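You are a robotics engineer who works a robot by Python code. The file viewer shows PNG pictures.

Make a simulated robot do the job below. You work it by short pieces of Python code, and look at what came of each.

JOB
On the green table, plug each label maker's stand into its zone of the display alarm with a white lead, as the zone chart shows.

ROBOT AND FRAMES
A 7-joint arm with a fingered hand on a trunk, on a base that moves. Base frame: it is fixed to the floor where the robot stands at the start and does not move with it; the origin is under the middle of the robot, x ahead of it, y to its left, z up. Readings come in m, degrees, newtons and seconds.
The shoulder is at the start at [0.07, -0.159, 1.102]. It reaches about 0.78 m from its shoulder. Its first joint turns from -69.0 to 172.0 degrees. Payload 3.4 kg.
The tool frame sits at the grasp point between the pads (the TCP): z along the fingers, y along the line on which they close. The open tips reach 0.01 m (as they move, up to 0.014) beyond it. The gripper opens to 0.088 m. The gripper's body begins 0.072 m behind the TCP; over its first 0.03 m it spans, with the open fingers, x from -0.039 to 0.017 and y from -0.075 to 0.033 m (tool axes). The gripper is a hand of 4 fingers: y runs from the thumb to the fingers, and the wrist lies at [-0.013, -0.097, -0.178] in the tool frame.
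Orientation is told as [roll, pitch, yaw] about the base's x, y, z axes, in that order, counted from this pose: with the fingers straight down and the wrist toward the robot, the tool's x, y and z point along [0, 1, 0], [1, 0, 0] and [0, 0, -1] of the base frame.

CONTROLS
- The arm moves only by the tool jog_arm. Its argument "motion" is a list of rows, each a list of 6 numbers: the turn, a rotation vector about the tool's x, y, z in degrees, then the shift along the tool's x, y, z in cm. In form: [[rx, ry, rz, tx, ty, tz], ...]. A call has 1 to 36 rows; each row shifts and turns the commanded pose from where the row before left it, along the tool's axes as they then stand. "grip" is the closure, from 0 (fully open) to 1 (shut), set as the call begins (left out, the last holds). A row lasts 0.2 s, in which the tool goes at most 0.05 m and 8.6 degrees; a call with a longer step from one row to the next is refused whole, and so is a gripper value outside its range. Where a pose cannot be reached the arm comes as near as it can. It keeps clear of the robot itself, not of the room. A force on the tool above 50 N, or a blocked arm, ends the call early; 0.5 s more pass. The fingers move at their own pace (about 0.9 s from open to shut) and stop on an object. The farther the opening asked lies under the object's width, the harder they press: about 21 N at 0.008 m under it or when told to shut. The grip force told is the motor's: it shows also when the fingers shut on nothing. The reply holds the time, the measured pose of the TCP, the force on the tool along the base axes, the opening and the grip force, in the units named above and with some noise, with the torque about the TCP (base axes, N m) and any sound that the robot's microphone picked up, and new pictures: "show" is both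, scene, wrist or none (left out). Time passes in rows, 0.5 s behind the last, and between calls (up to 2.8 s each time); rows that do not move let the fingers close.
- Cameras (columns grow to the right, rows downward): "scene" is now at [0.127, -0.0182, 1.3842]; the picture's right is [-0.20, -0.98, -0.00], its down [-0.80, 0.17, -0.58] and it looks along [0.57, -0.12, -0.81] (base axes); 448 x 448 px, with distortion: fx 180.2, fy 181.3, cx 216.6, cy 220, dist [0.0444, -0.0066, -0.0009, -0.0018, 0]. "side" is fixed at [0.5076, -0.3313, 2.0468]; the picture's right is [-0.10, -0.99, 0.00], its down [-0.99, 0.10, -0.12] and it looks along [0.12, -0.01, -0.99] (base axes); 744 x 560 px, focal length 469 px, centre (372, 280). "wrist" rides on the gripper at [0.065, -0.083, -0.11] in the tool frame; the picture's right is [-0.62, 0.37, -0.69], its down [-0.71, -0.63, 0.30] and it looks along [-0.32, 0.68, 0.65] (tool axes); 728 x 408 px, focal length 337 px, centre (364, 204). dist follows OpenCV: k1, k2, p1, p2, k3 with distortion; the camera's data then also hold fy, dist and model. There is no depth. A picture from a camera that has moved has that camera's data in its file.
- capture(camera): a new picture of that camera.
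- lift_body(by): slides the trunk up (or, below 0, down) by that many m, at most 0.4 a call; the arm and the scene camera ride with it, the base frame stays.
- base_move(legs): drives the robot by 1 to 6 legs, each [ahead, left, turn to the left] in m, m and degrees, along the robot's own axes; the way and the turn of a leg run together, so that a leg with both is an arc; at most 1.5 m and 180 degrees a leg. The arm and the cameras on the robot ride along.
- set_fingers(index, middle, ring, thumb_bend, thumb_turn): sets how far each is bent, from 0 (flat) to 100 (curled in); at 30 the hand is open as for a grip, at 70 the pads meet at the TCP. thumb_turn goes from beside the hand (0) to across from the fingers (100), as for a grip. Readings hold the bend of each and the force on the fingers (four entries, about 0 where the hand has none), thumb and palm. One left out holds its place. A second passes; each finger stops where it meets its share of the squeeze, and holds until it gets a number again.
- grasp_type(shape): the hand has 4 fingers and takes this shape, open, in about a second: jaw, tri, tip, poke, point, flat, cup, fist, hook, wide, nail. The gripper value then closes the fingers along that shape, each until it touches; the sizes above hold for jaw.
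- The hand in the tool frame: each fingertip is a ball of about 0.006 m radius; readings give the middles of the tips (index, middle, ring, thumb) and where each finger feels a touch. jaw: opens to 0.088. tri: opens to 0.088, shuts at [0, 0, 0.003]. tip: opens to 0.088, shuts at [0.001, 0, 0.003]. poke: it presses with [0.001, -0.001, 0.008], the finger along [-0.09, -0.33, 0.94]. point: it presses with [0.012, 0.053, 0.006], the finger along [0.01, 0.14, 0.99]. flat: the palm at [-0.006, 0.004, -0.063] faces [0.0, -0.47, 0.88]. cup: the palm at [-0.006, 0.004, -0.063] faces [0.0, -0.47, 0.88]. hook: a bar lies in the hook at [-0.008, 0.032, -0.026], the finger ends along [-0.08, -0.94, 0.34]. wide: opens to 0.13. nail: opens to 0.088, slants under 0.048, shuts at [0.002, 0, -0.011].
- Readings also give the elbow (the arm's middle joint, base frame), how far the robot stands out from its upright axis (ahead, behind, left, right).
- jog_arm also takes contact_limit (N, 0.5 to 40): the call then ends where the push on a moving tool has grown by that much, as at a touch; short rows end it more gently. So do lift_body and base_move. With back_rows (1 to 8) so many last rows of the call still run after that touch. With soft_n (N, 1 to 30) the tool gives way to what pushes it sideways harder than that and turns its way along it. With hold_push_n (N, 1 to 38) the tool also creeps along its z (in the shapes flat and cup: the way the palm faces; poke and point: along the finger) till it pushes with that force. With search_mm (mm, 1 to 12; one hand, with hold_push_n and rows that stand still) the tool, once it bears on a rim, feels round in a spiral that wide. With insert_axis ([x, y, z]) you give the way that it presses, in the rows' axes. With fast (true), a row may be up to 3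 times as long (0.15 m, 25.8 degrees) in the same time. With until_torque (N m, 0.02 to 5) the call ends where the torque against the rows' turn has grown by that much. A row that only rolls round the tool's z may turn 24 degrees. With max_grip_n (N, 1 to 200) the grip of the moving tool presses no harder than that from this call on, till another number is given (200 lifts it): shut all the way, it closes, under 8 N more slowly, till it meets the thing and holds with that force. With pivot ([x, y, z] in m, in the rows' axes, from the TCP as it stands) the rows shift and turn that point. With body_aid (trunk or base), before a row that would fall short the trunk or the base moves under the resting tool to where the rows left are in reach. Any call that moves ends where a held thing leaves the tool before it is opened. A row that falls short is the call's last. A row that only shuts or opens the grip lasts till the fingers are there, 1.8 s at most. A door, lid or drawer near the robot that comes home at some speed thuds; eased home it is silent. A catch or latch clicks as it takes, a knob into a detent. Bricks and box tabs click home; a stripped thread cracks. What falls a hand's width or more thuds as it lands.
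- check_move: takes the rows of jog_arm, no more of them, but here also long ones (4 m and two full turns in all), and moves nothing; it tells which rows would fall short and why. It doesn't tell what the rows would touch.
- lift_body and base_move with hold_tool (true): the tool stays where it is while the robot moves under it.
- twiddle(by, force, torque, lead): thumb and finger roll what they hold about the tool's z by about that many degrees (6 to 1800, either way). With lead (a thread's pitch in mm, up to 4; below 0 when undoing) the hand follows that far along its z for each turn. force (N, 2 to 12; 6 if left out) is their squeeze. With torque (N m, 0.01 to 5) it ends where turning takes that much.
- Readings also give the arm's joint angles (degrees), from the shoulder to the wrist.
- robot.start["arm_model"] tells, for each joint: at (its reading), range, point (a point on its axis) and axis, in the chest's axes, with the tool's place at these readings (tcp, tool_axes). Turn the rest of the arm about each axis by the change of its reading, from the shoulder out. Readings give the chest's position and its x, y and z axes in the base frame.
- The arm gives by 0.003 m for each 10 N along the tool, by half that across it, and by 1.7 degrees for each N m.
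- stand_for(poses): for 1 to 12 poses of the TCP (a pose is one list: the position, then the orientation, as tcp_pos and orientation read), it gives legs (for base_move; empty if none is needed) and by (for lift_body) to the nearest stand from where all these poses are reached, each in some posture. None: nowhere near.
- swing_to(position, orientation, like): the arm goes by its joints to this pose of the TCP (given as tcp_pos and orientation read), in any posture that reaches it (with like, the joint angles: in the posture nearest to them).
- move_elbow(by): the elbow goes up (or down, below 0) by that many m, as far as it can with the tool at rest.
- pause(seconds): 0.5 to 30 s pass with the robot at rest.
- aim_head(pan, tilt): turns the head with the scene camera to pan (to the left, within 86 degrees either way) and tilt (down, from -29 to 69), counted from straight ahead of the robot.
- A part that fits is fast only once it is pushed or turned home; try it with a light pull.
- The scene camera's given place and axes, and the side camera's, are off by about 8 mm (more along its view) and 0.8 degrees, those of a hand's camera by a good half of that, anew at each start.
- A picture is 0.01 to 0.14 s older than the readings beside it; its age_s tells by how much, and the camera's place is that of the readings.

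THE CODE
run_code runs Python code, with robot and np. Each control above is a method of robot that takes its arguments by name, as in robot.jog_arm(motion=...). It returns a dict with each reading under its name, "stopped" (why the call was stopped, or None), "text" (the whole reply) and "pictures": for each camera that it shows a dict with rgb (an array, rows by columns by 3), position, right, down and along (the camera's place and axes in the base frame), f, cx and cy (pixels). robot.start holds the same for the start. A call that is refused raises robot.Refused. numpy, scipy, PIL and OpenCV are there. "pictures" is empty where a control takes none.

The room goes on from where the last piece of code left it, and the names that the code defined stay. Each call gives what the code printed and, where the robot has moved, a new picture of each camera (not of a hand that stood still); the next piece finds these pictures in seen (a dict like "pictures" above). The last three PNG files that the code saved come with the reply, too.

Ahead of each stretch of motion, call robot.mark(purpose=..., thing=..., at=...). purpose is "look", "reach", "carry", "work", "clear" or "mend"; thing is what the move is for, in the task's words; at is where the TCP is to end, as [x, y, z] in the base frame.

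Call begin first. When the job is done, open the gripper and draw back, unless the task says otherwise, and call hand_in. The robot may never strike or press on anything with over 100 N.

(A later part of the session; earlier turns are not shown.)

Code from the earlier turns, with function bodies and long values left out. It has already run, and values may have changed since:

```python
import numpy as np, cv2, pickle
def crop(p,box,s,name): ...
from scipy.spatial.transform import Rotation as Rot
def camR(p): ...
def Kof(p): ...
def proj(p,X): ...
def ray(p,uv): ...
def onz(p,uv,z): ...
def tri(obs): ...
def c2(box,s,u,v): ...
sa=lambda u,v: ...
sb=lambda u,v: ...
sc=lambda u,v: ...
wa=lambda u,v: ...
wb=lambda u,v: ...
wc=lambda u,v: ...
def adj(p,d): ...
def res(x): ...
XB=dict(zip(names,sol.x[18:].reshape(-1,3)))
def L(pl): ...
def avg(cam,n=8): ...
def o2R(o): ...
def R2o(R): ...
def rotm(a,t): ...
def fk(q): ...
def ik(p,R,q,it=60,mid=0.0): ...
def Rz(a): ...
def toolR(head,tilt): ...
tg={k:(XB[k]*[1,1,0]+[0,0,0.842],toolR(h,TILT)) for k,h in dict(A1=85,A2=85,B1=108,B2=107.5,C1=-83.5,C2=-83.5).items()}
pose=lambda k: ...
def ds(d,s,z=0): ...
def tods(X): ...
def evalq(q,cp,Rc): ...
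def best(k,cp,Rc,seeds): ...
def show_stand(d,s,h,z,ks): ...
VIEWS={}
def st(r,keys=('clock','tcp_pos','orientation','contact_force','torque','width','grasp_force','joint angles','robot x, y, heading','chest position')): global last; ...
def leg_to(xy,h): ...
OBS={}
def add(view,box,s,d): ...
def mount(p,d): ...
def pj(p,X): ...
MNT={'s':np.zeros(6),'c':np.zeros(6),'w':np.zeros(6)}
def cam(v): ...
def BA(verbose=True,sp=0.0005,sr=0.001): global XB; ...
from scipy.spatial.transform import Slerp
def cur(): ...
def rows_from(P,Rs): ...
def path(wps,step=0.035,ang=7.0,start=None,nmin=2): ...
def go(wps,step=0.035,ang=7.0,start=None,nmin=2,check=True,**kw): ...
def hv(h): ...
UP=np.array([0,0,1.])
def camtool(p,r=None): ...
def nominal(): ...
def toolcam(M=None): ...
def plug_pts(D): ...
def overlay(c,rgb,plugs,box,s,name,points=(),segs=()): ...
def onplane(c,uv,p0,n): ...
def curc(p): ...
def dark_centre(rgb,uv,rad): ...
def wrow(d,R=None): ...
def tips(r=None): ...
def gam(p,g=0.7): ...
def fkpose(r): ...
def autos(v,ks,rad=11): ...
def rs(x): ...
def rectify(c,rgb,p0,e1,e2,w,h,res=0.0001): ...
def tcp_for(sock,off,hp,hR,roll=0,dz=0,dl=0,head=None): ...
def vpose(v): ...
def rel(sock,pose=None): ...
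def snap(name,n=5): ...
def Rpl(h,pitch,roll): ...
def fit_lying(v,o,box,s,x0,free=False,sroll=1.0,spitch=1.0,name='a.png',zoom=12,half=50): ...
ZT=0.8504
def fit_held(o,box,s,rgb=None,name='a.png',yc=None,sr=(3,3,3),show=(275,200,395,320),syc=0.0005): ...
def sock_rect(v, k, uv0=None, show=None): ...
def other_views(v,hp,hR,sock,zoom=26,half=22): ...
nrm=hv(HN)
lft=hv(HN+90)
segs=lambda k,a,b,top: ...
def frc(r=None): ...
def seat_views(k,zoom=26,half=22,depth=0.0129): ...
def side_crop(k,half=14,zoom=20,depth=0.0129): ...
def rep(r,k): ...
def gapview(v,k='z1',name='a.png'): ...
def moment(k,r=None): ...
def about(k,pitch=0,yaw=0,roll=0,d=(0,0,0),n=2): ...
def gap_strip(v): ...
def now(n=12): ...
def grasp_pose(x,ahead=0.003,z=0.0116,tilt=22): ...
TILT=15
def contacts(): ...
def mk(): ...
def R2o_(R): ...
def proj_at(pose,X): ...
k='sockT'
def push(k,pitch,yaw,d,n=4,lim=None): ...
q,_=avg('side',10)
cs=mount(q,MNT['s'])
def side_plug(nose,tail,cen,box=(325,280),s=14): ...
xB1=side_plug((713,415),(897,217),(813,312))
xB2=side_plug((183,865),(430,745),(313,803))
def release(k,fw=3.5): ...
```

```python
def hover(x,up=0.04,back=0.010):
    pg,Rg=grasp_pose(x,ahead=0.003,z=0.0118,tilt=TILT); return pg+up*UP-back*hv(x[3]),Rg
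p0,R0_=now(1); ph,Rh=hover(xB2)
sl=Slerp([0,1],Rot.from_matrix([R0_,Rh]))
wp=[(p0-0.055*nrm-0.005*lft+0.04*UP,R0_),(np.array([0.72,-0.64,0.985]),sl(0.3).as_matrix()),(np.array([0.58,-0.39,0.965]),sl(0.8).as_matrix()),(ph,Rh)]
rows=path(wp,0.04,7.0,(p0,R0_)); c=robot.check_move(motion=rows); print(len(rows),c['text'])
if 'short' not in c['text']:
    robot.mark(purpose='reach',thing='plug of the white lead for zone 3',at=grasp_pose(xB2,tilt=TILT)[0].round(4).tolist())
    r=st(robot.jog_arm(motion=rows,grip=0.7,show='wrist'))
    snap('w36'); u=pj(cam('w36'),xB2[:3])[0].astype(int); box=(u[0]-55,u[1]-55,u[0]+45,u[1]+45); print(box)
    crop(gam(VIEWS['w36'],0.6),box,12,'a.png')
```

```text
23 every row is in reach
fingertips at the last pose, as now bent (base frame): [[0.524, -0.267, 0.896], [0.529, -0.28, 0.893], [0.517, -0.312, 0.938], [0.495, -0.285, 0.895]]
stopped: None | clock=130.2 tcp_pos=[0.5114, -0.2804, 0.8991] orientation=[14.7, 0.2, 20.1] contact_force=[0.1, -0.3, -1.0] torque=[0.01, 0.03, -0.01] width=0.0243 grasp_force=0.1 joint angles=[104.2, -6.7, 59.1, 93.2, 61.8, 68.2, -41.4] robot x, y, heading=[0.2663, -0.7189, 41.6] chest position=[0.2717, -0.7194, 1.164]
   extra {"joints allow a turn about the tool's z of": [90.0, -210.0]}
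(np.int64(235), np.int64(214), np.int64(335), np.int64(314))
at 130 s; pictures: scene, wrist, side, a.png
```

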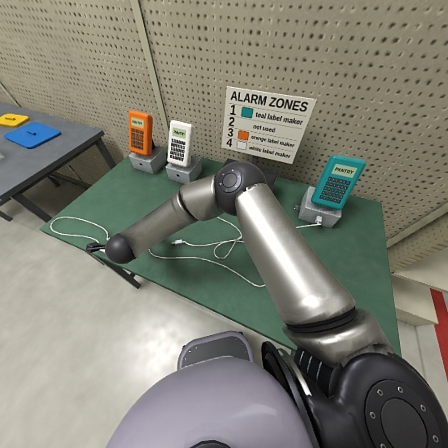

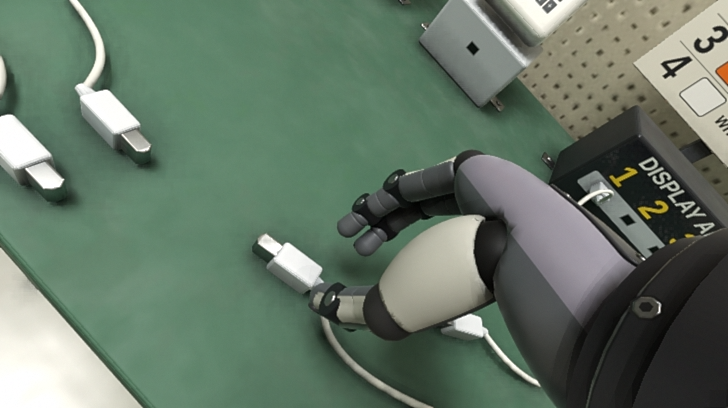

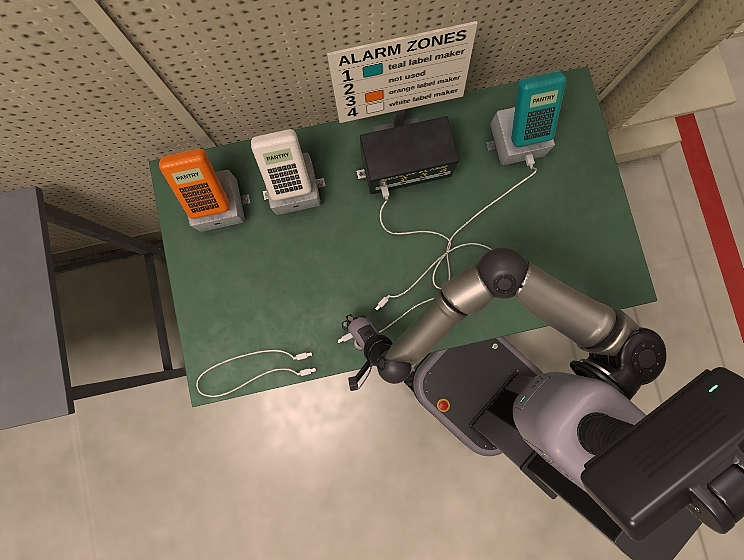

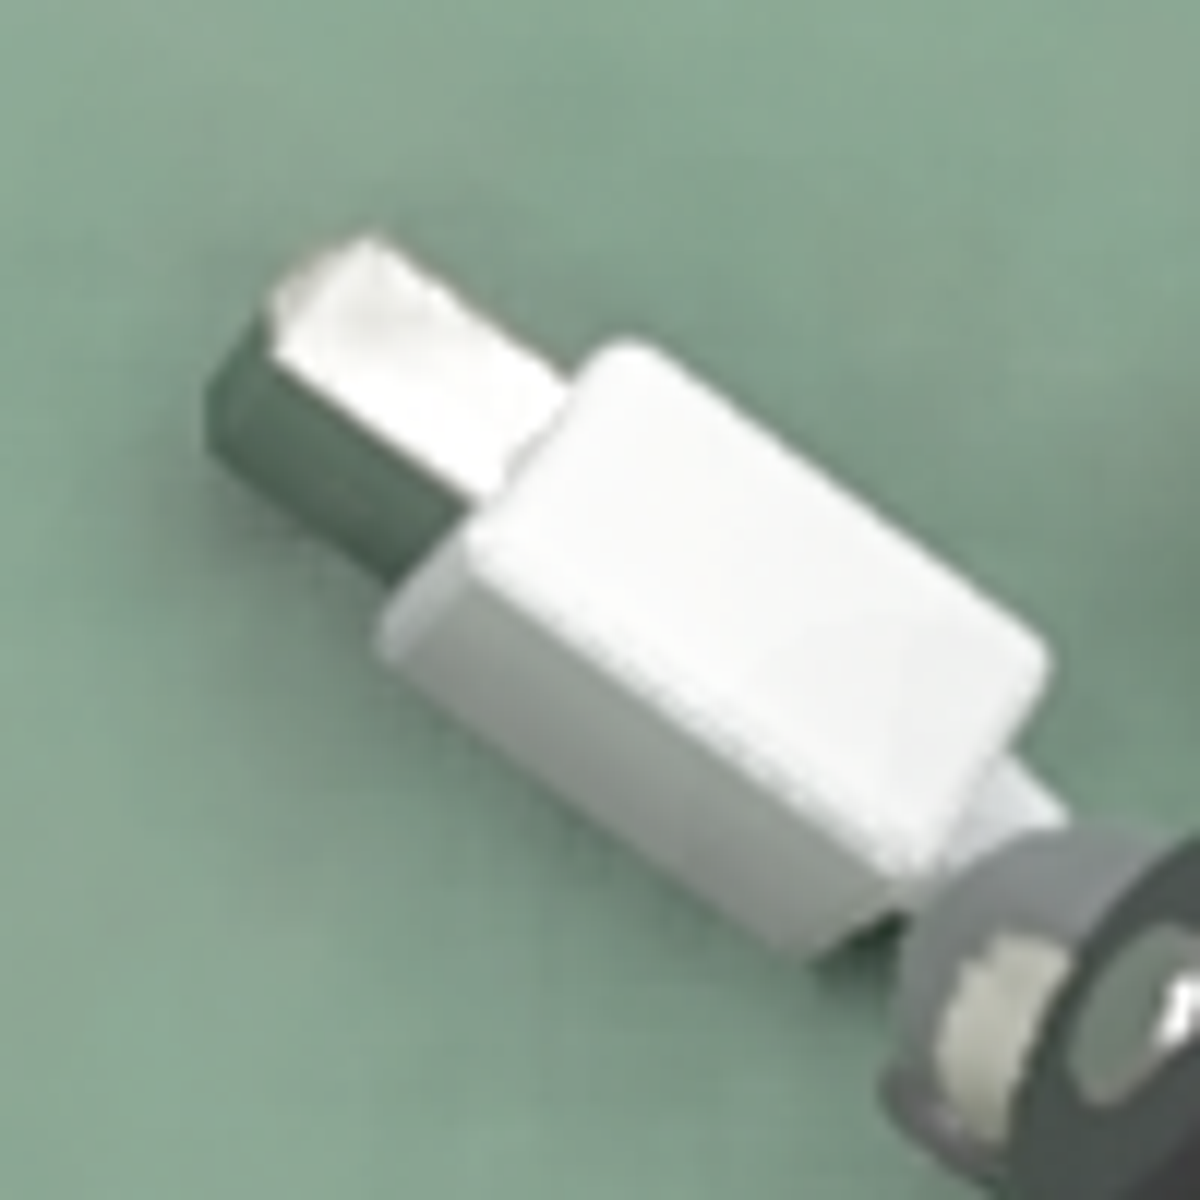

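```python
box=(235,214,335,314)
o={'Nrt':(378,228),'Nlt':(272,355),'Nlu':(205,447),'nlt':(478,505),'frt':(625,322),'flt':(462,548),'flu':(365,660),'brt':(1068,658),'blt':(915,895),'blu':(800,975)}
xB2=fit_lying('w36',o,box,12,xB2)
print(vpose('w36')[0],cur()[0])
crop(gam(VIEWS['w36'],0.6),(0,70,170,220),7,'b.png')
```

```text
lying [ 0.5103 -0.267   0.8586] head,pitch,roll [109.2   0.8  -1.2] [] res [ 0.9  1.8  1.5  0.4  1.5  1.   0.9  0.8 -0.   0.9 -1.8 -0.6 -1.2 -1.5 -1.7 -0.6  0.1 -1.7 -0.8 -0.   1.5  0.8 -1.2]
[ 0.5131 -0.2813  0.8987] [ 0.5114 -0.2804  0.8991]
at 130 s; pictures: a.png, b.png
```

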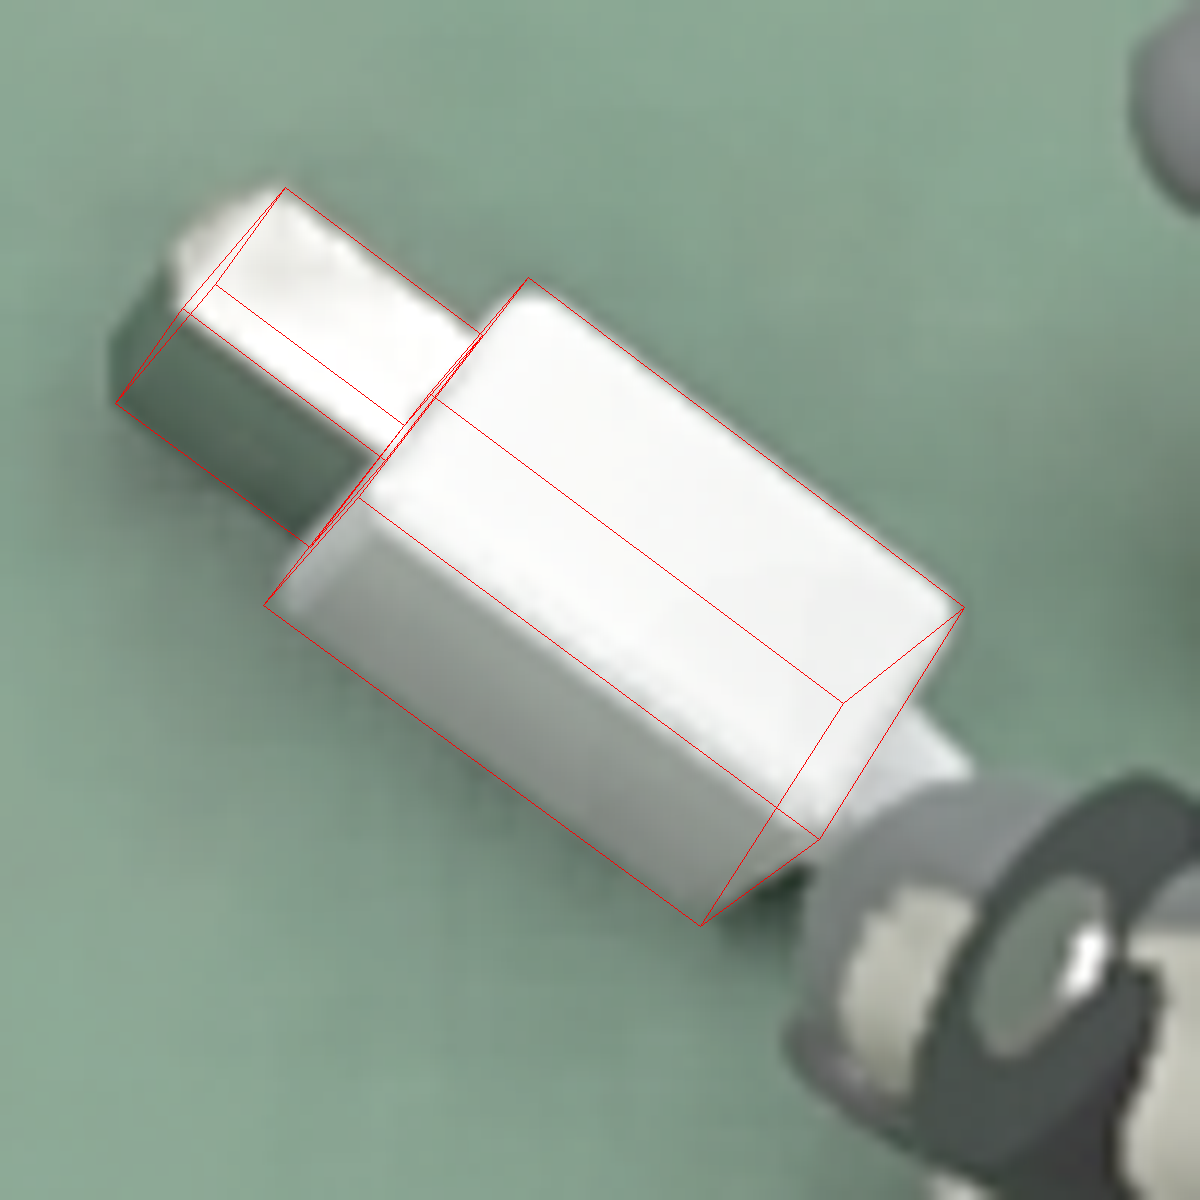

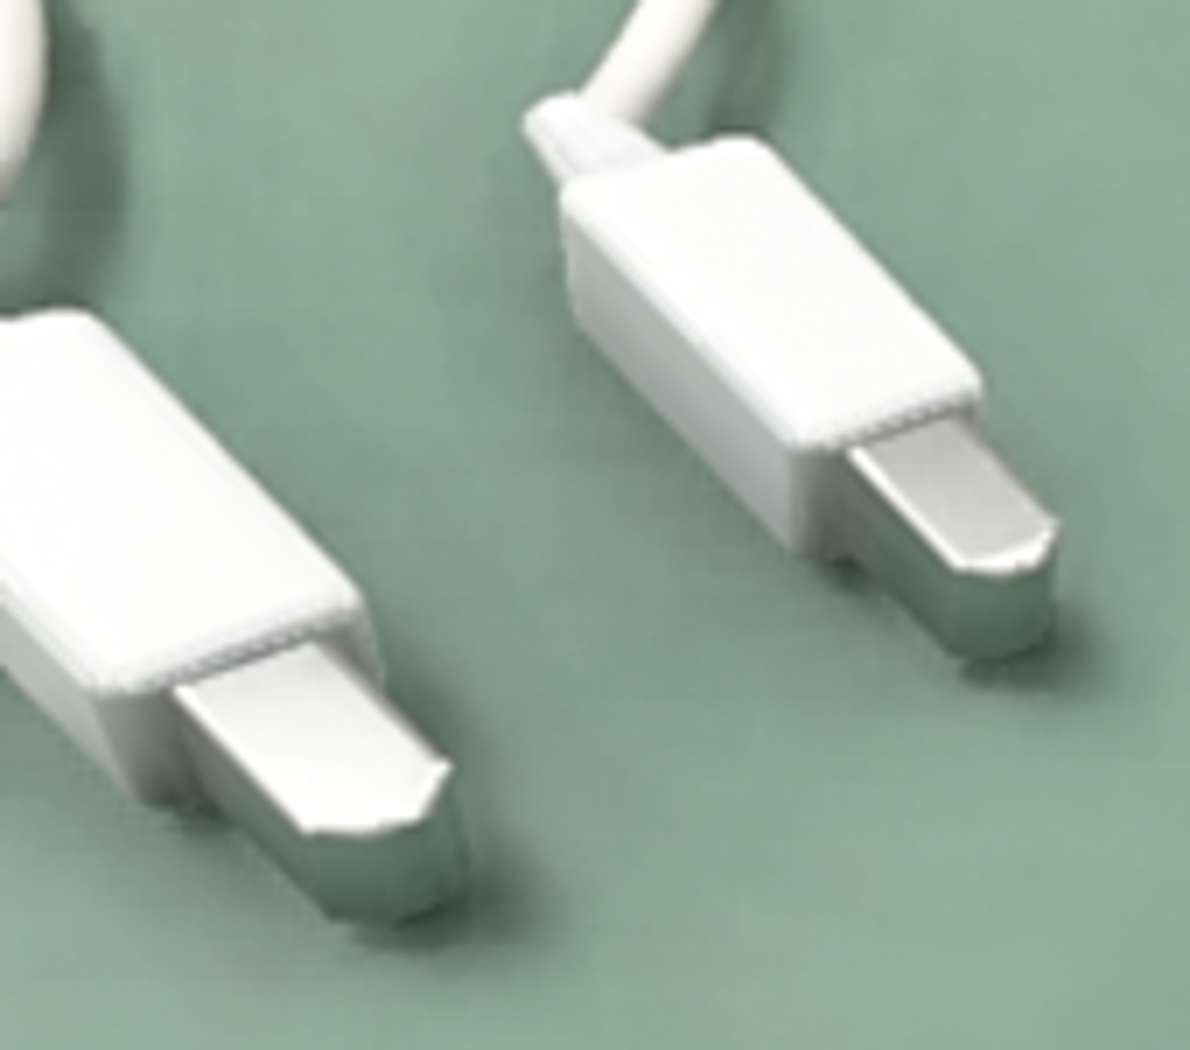

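```python
def descend(x,v,name):
    pg,Rg=grasp_pose(x,ahead=0.0028,z=0.0124,tilt=TILT)
    r=go([(pg+np.array([0,0,0.016])-0.002*hv(x[3]),Rg),(pg,Rg)],step=0.012,start=vpose(v),contact_limit=5.0,show='wrist')
    tips(); snap(name); p,R=vpose(name); print('touch',r.get('touch'),'TCP',p,'want',pg)
    overlay(cam(name),gam(VIEWS[name],0.6),[(x[:3],Rpl(*x[3:6]))],(275,200,395,320),10,'a.png'); return pg
pg=descend(xB2,'w36','w37')
```

```text
stopped: None | clock=132.2 tcp_pos=[0.5109, -0.2673, 0.862] orientation=[14.9, -0.4, 19.5] contact_force=[0.5, -1.1, 0.7] torque=[-0.04, 0.01, -0.01] width=0.0243 grasp_force=0.0 joint angles=[99.0, -10.8, 55.9, 86.2, 59.3, 66.3, -40.3] robot x, y, heading=[0.2663, -0.7189, 41.6] chest position=[0.2716, -0.7193, 1.164]
   extra {'touch': [None, [-0.0115, 0.0181, 0.0093], None, None], "joints allow a turn about the tool's z of": [60.0, -180.0]}
   rows 6 err mm [-0.3  2.3 -0.8] deg [ 0.04 -0.41  0.32]
   tips [[0.0069, 0.019, 0.0036], [-0.0065, 0.0193, 0.0027], [-0.021, -0.0055, -0.0466], [0.0003, -0.02, 0.0036]] ff [0.0, 0.9, 0.0, 0.0, 0.0, 0.0] bend [58.0, 58.0, 95.0, 60.0, 100.0]
touch [None, [-0.0115, 0.0181, 0.0093], None, None] TCP [ 0.5125 -0.2665  0.8626] want [ 0.5112 -0.2696  0.8628]
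at 132 s; pictures: scene, wrist, side, a.png
```

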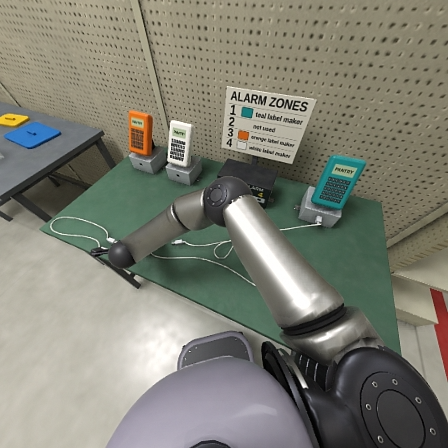

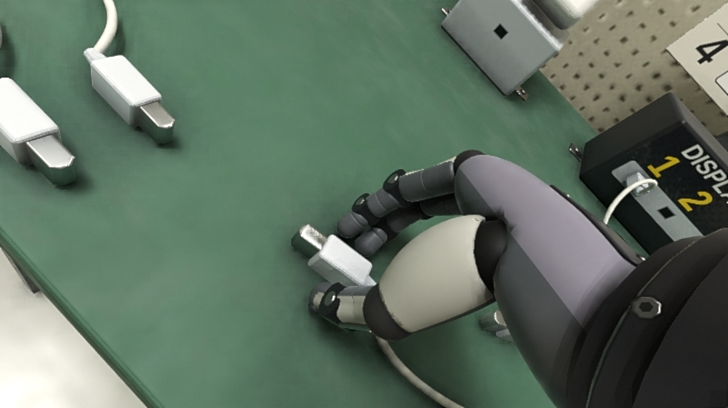

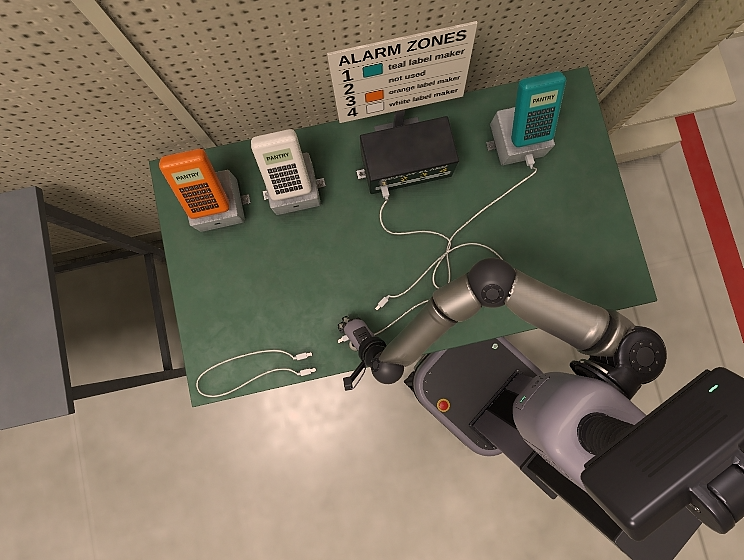

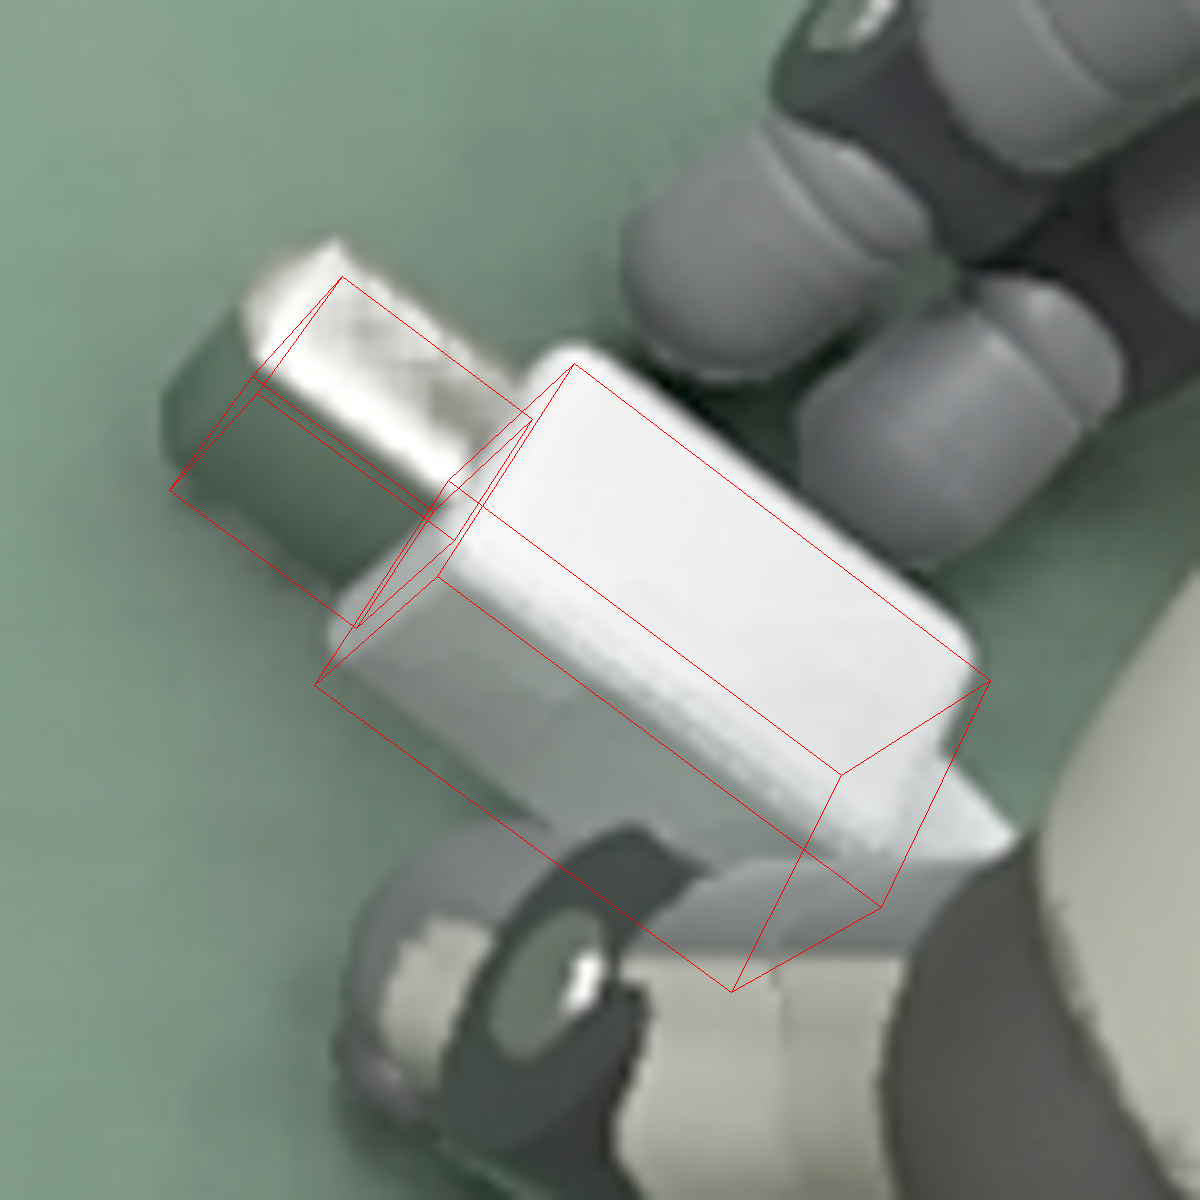

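```python
def finish_grasp(x,v,o,name,ahead=0.0028):
    x2=fit_lying(v,o,(275,200),10,x); p,R=vpose(v)
    h=hv(x2[3]); l=np.cross(UP,h); d=x2[:3]-p; print('plug from TCP: ahead,left,up',(1000*np.array([d@h,d@l,d[2]])).round(1))
    mv=(d@h-ahead)*h+(d@l)*l; print('move',(1000*mv).round(1)); return x2,mv
o={'Nrt':(338,236),'Nlt':(250,360),'Nlu':(165,460),'nlt':(445,495),'frt':(568,325),'flt':(440,545),'flu':(315,640),'brt':(990,640)}
xB2,mv=finish_grasp(xB2,'w37',o,'w38')
def shut(mv,name):
    r=st(robot.jog_arm(motion=[wrow(mv)]+[[0]*6]*3,grip=1.0,show='wrist')); tips()
    snap(name); crop(gam(VIEWS[name],0.6),(275,200,395,320),10,'a.png')
if np.linalg.norm(mv)<0.004: shut(mv,'w38')
```

```text
lying [ 0.5117 -0.2653  0.8584] head,pitch,roll [110.    0.7  -2. ] [] res [-0.2  1.4  1.1 -0.4  0.8 -1.8  1.6  2.2  0.1  0.  -1.8 -1.8 -0.4  1.7 -1.4 -1.2  0.8  0.7 -0.9]
plug from TCP: ahead,left,up [ 1.4  0.4 -4.1]
move [ 0.1 -1.4  0. ]
stopped: None | clock=133.5 tcp_pos=[0.5104, -0.2682, 0.8625] orientation=[14.9, -0.4, 19.5] contact_force=[0.5, 0.5, -0.7] torque=[-0.02, 0.06, 0.01] width=0.0086 grasp_force=21.2 joint angles=[99.0, -10.7, 55.8, 86.5, 59.2, 66.3, -40.1] robot x, y, heading=[0.2663, -0.7189, 41.6] chest position=[0.2717, -0.7194, 1.164]
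   extra {'mean force': [0.36, 0.14, 1.02], 'touch': [[0.0084, 0.0058, 0.0027], [-0.0082, 0.0083, 0.0031], None, [0.0001, -0.0065, 0.0027]], "joints allow a turn about the tool's z of": [60.0, -180.0]}
   tips [[0.0077, 0.0092, 0.0039], [-0.0059, 0.0111, 0.0034], [-0.0209, -0.0066, -0.0503], [-0.0011, -0.0103, 0.0018]] ff [10.0, 8.8, 0.0, 0.0, 18.6, 0.0] bend [66.0, 66.0, 98.0, 65.0, 100.0]
at 134 s; pictures: scene, wrist, side, a.png
```

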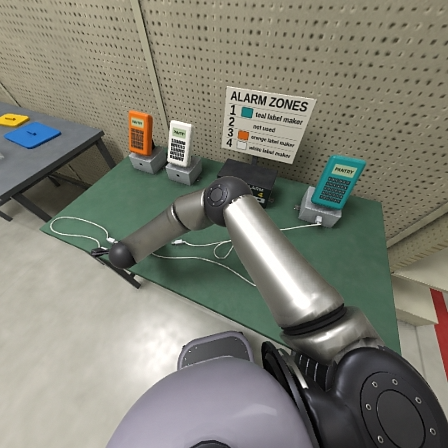

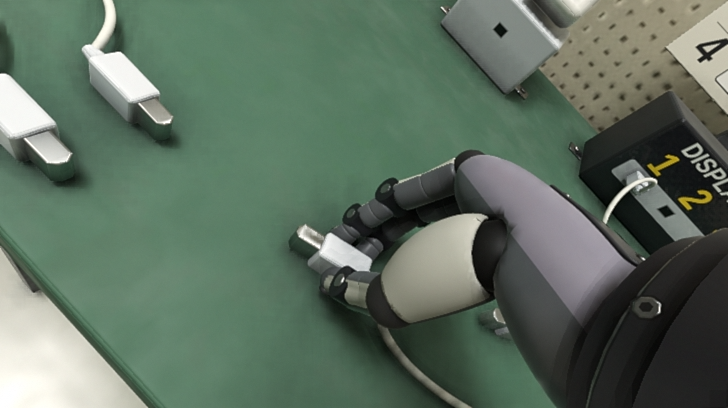

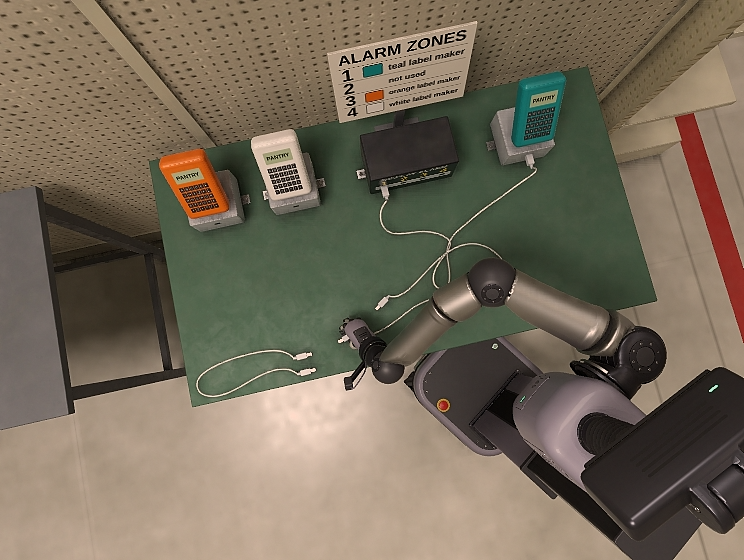

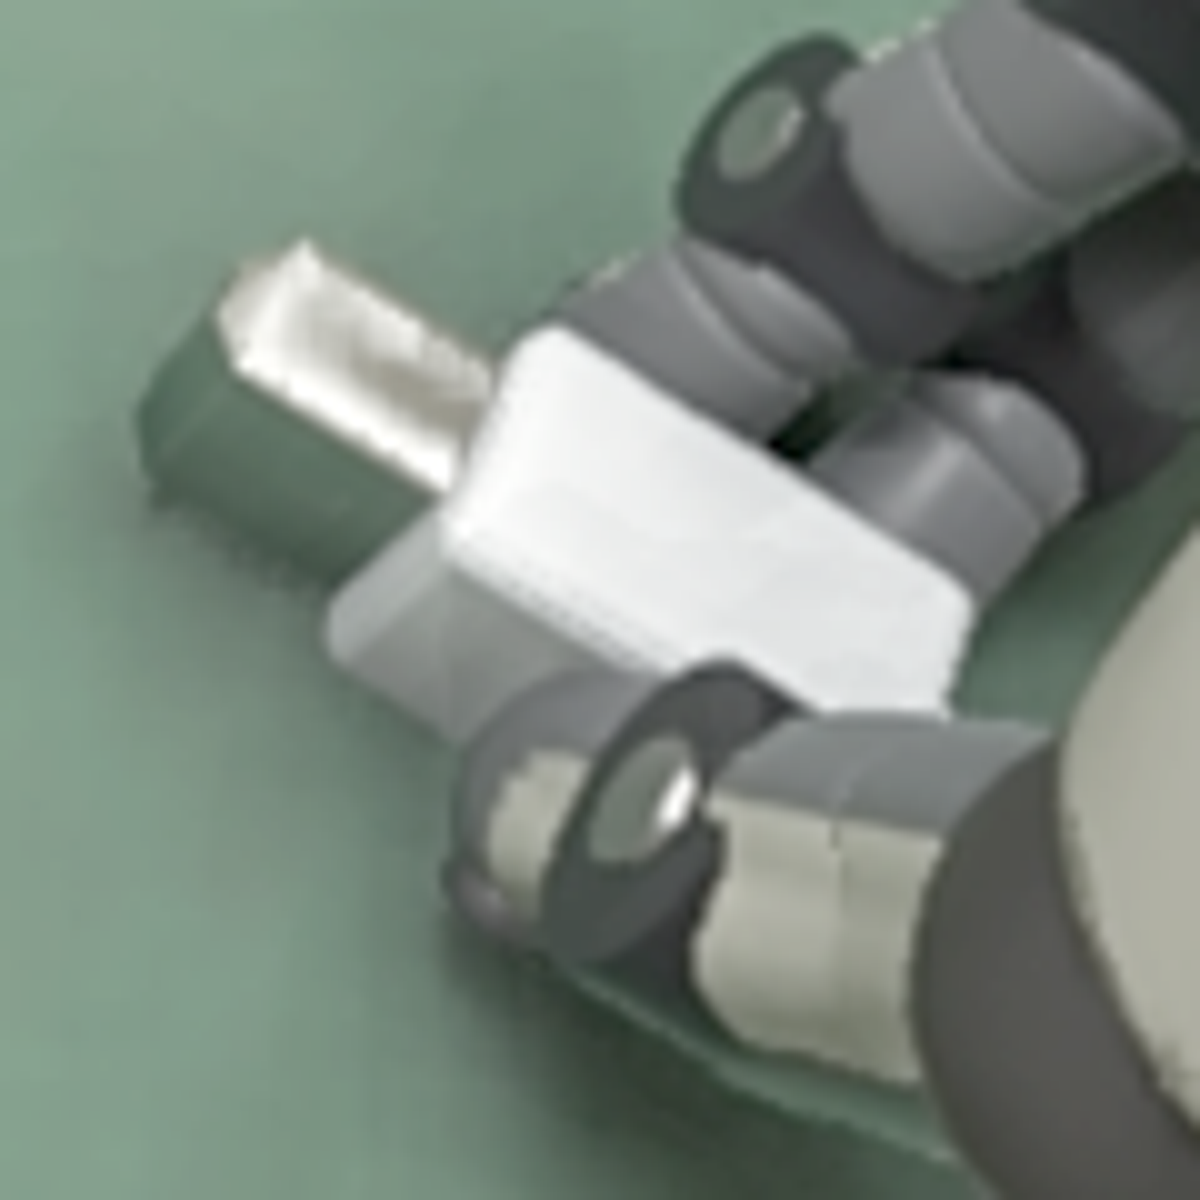

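```python
o={'Nrt':(303,238),'Nlt':(237,368),'Nlu':(150,488),'nlt':(447,492),'frt':(540,308),'flt':(435,535),'flu':(315,655),'brt':(985,592)}
hp,hR=fit_held(o,(275,200),10,gam(VIEWS['w38'],0.6),'a.png',sr=(8,8,8),syc=0.0007); contacts()
k='z3'
def carry_path(p0,R0_,k,mids,off=0.045):
    pS,RS=tcp_for(XB[k],off,hp,hR,roll=90,dz=0.007); sl=Slerp([0,1],Rot.from_matrix([R0_,RS]))
    wp=[(p0+[0,0,0.028],R0_)]+[(np.array(m[:3]),sl(m[3]).as_matrix()) for m in mids]+[(pS-0.04*nrm+0.022*UP,sl(0.97).as_matrix()),(pS,RS)]
    rows=path(wp,0.03,6.0,(p0,R0_)); c=robot.check_move(motion=rows); print(len(rows),c['text']); return rows,c
p0,R0_=vpose('w38')
rows,c=carry_path(p0,R0_,k,[(0.56,-0.33,0.955,0.2),(0.68,-0.44,0.975,0.62)])
```

```text
held: centre [ 1.3 -0.4  3.1] nose [25.7 -2.6 11. ] roll,pitch(down+),yaw [2.8 3.  4.8] res [ 0.6  2.2 -0.4 -0.5 -0.4 -1.8 -0.1  0.5  0.6  0.4  0.1 -1.2 -0.2  1.3  0.2 -1.4 -0.5  0.4  0.4  0.6]
   i [ 6.  -6.7  2.9]
   m [-9.8 -8.1 -2.5]
   t [-0.8  6.1 -0.3]
26 every row is in reach
fingertips at the last pose, as now bent (base frame): [[0.821, -0.508, 0.892], [0.806, -0.506, 0.891], [0.783, -0.554, 0.913], [0.813, -0.507, 0.913]]
at 134 s; pictures: scene, wrist, side, a.png
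```

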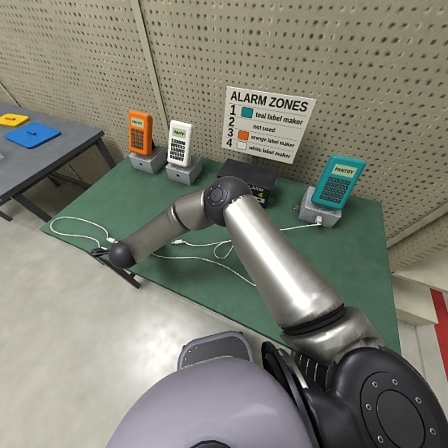

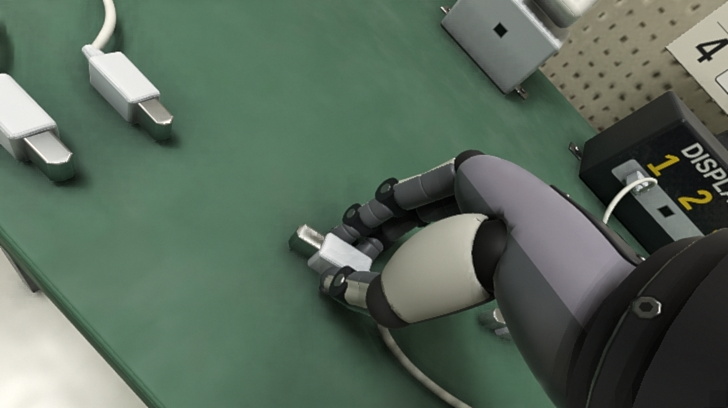

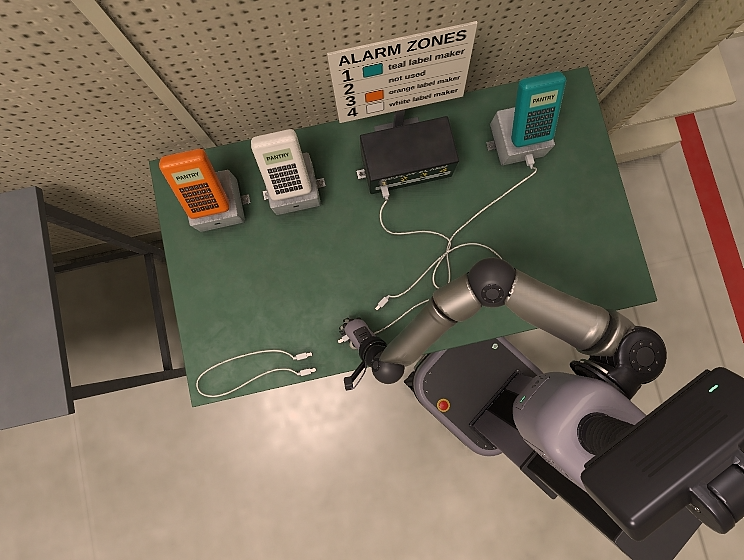

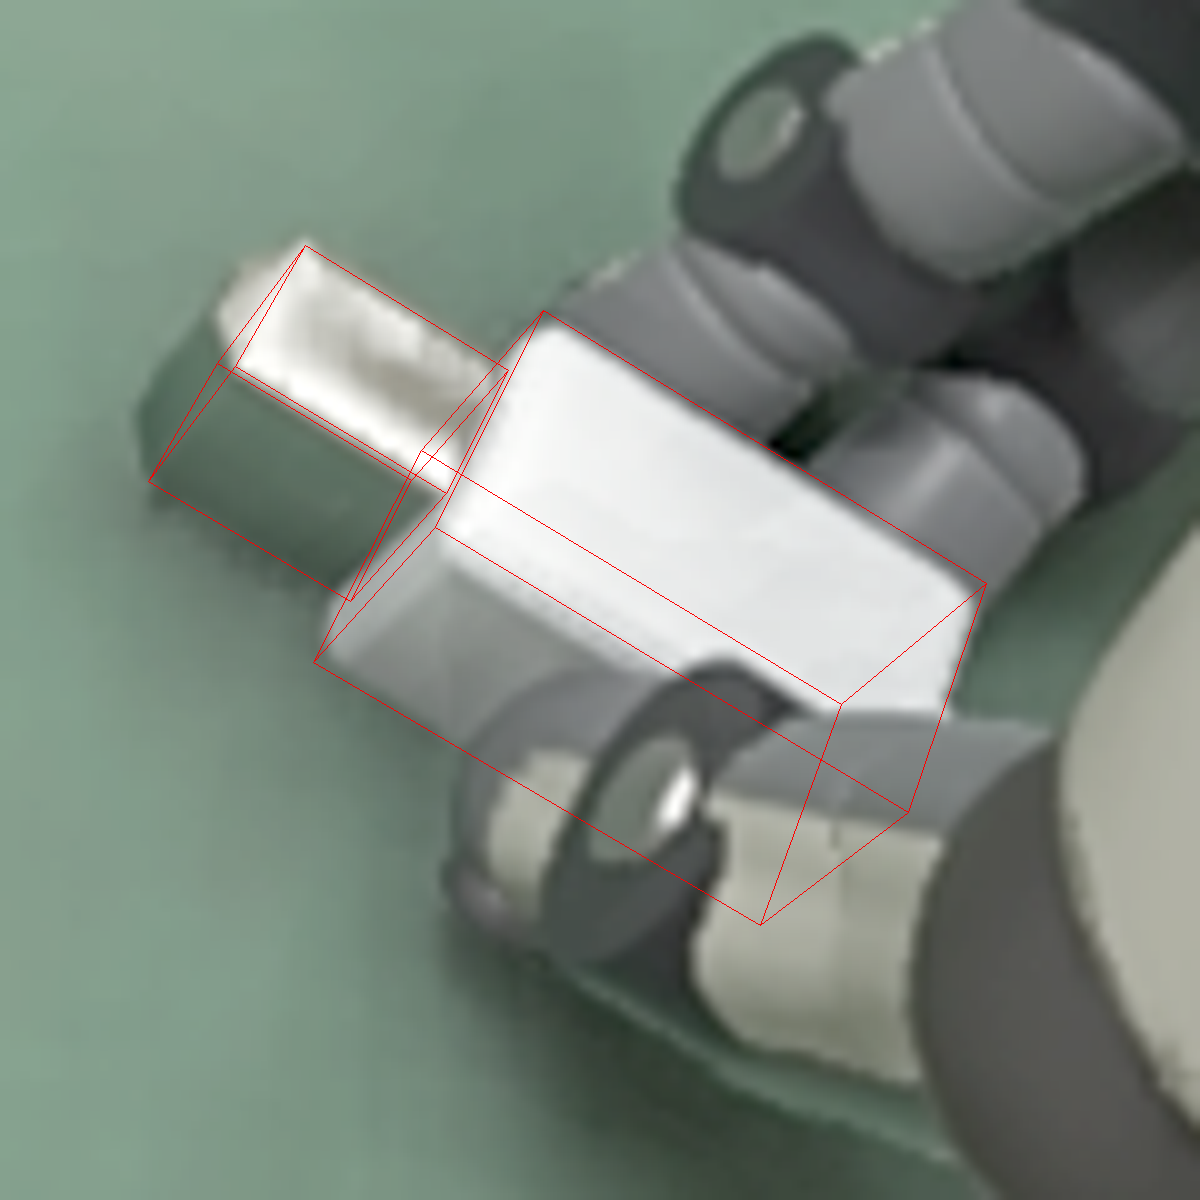

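```python
robot.mark(purpose='carry',thing="white lead's plug to zone 3 of the display alarm",at=tcp_for(XB[k],0.0,hp,hR,roll=90)[0].round(4).tolist())
r=st(robot.jog_arm(motion=rows,show='wrist')); tips()
def standoff_look(name,k):
    snap(name); crop(gam(VIEWS[name],0.6),(275,200,395,320),10,'a.png')
    c=cam(name); u=pj(c,XB[k])[0].astype(int); print(u)
    overlay(c,gam(VIEWS[name],0.8),[],(u[0]-50,u[1]-50,u[0]+50,u[1]+50),8,'b.png',points=[XB[j] for j in XB if j[0]=='z' or j==k])
standoff_look('w39',k)
```

```text
stopped: None | clock=140.0 tcp_pos=[0.812, -0.5097, 0.9002] orientation=[-41.6, 84.4, -142.9] contact_force=[0.2, -0.1, -0.1] torque=[0.02, 0.05, -0.01] width=0.009 grasp_force=21.2 joint angles=[91.6, 73.5, 60.0, 105.5, 101.3, 14.6, -17.8] robot x, y, heading=[0.2663, -0.7189, 41.6] chest position=[0.2714, -0.7204, 1.1622]
   extra {'touch': [[0.0057, 0.0057, 0.003], [-0.0084, 0.0076, 0.0029], None, [-0.0013, -0.0068, 0.0022]], "joints allow a turn about the tool's z of": [0.0, 0.0]}
   tips [[0.0054, 0.0094, 0.003], [-0.0081, 0.0106, 0.0028], [-0.0211, -0.0044, -0.0545], [-0.0024, -0.0108, 0.0029]] ff [10.3, 9.1, 0.0, 0.0, 19.4, 0.1] bend [67.0, 66.0, 100.0, 65.0, 100.0]
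[210 179]
at 140 s; pictures: scene, wrist, side, a.png, b.png
```

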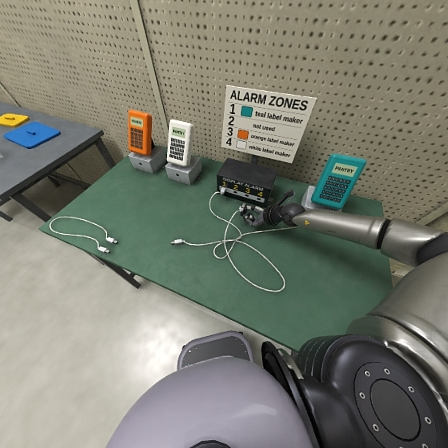

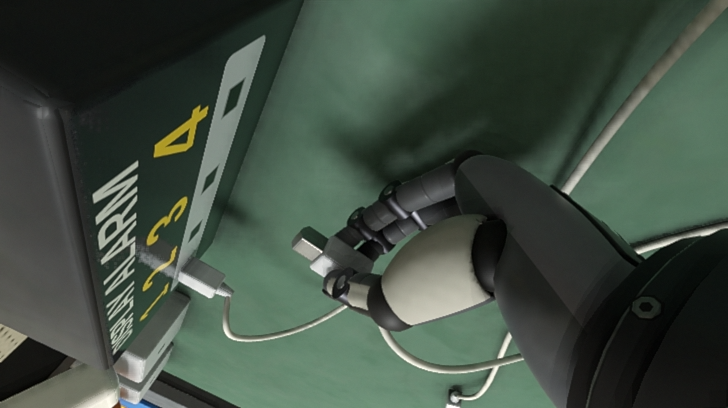

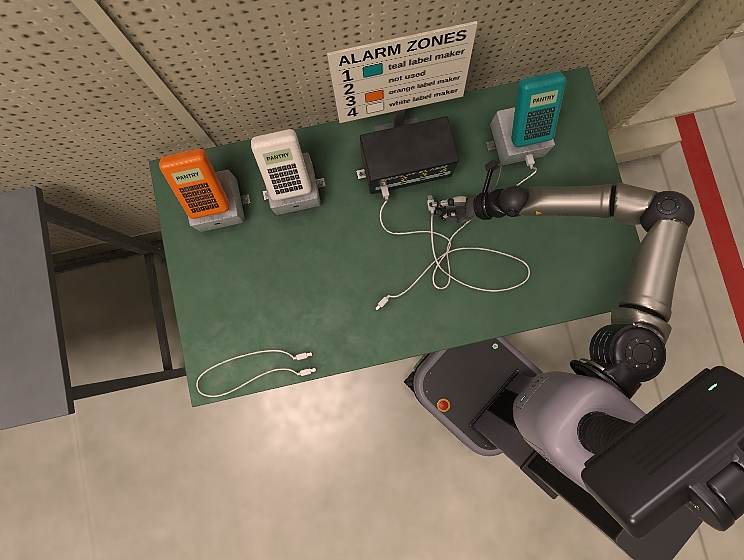

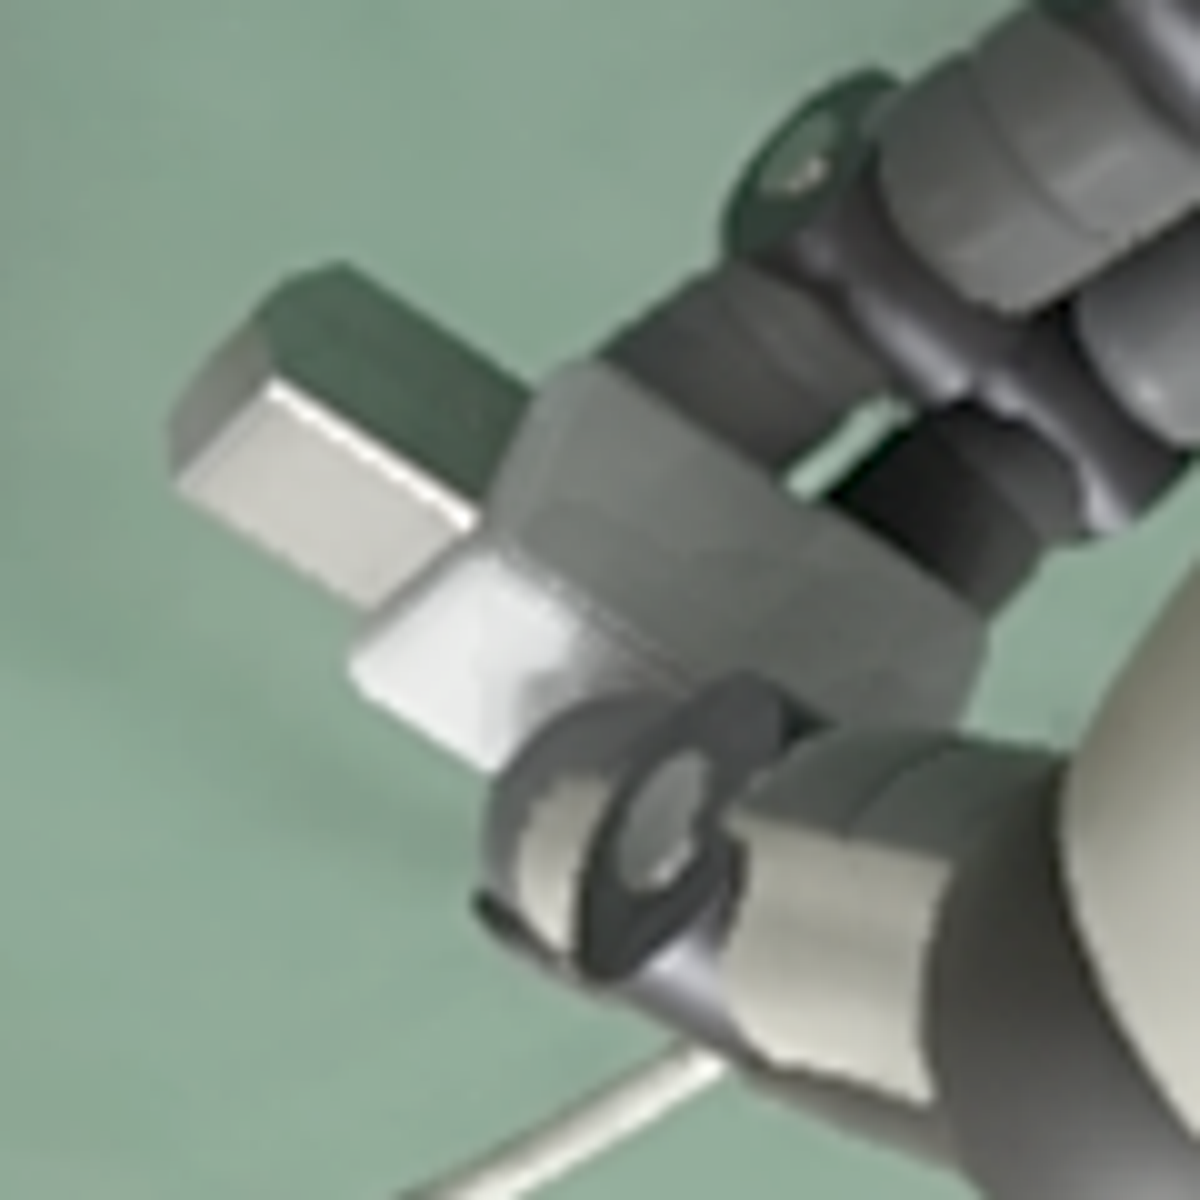

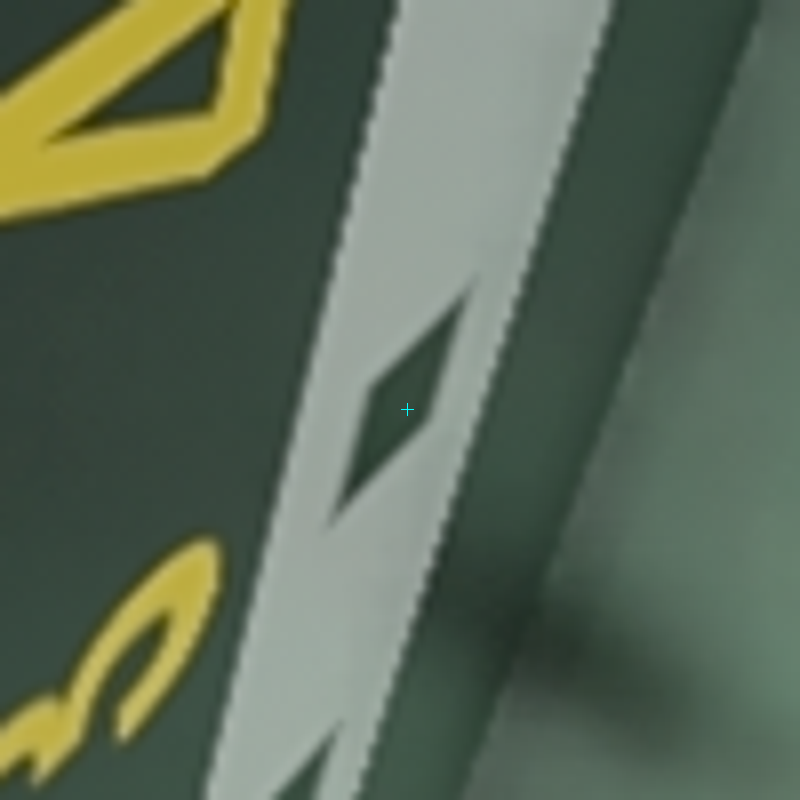

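```python
o={'Nrt':(345,257),'Nlt':(272,388),'Nlu':(172,487),'nlt':(478,527),'frt':(578,340),'flt':(472,560),'flu':(335,672),'brt':(1003,612)}
for j in ('z3','z4'): OBS[j]['w39']=sock_rect('w39',j)
BA(verbose=['z3','z4'],sp=0.001,sr=0.001)
hp,hR=fit_held(o,(275,200),10,gam(VIEWS['w39'],0.6),'a.png',sr=(8,8,8),syc=0.0007); contacts()
print(rel(XB[k],vpose('w39')),rel(XB[k]))
other_views('w39',hp,hR,['z3','z4'],zoom=20,half=28)
t1=tcp_for(XB[k],0.018,hp,hR,roll=90,dz=0.001); t2=tcp_for(XB[k],0.004,hp,hR,roll=90); t3=tcp_for(XB[k],-0.025,hp,hR,roll=90)
print(robot.check_move(motion=path([t1,t2,t3],0.008,3,vpose('w39')))['text'])
```

```text
w39 z3 size 12.7 9.2 shift px [-0.9 -0.6]
w39 z4 size 13.1 9.3 shift px [-1.2 -0.3]
rms 0.5304099432741478 
mount {'s': array([ 0.0012, -0.0011,  0.0054, -0.0021, -0.0028, -0.0015]), 'c': array([ 0.0032,  0.0012,  0.008 ,  0.0037, -0.0053,  0.0022]), 'w': array([ 0.0026, -0.0007, -0.0111, -0.0057,  0.0032, -0.0068])} 
sd w [0.0005 0.0005 0.0009 0.0017 0.0012 0.0015]
z3 [ 0.8858 -0.4952  0.8958] [0.6 0.7 0.8] {'s0': 0.9, 'c0': 0.1, 'w1': 0.1, 'c1': 0.1, 'w3': 0.1, 'w4': 0.0, 'w5': 0.0, 'w6': 0.1, 'w12': 0.0, 'w13': 0.1, 'w39': 0.0}
z4 [ 0.8918 -0.5451  0.8958] [0.6 0.7 0.8] {'s0': 1.5, 'c0': 0.0, 'w1': 0.1, 'c1': 0.1, 'w6': 0.1, 'w39': 0.0}
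Atl [ 0.8721 -0.3626  0.9588] [1.4 1.2 1. ] {'s0': 1.8, 'c0': 1.7, 'w0': 0.3, 'w1': 0.7, 'c1': 0.6, 'w3': 0.6}
held: centre [ 0.  -0.7  2.9] nose [24.9 -3.2  8.8] roll,pitch(down+),yaw [ 0.3 -1.5  5.6] res [-0.5  1.5  0.4  0.4  0.2 -0.4  0.3 -1.3  0.1 -1.2 -0.3  0.3 -0.6 -0.2  0.2  0.7 -0.6  0.  -0.2  0.7]
   i [ 4.9 -6.9  1.2]
   m [-9.  -7.4 -2. ]
   t [-0.9  6.3  0.3]
[-47.9  -6.3   6.1] [-48.4  -4.8   5.2]
every row is in reach
fingertips at the last pose, as now bent (base frame): [[0.889, -0.494, 0.887], [0.876, -0.493, 0.886], [0.858, -0.549, 0.904], [0.884, -0.494, 0.908]]
at 140 s; pictures: scene, wrist, side, a.png, b.png, c.png
```

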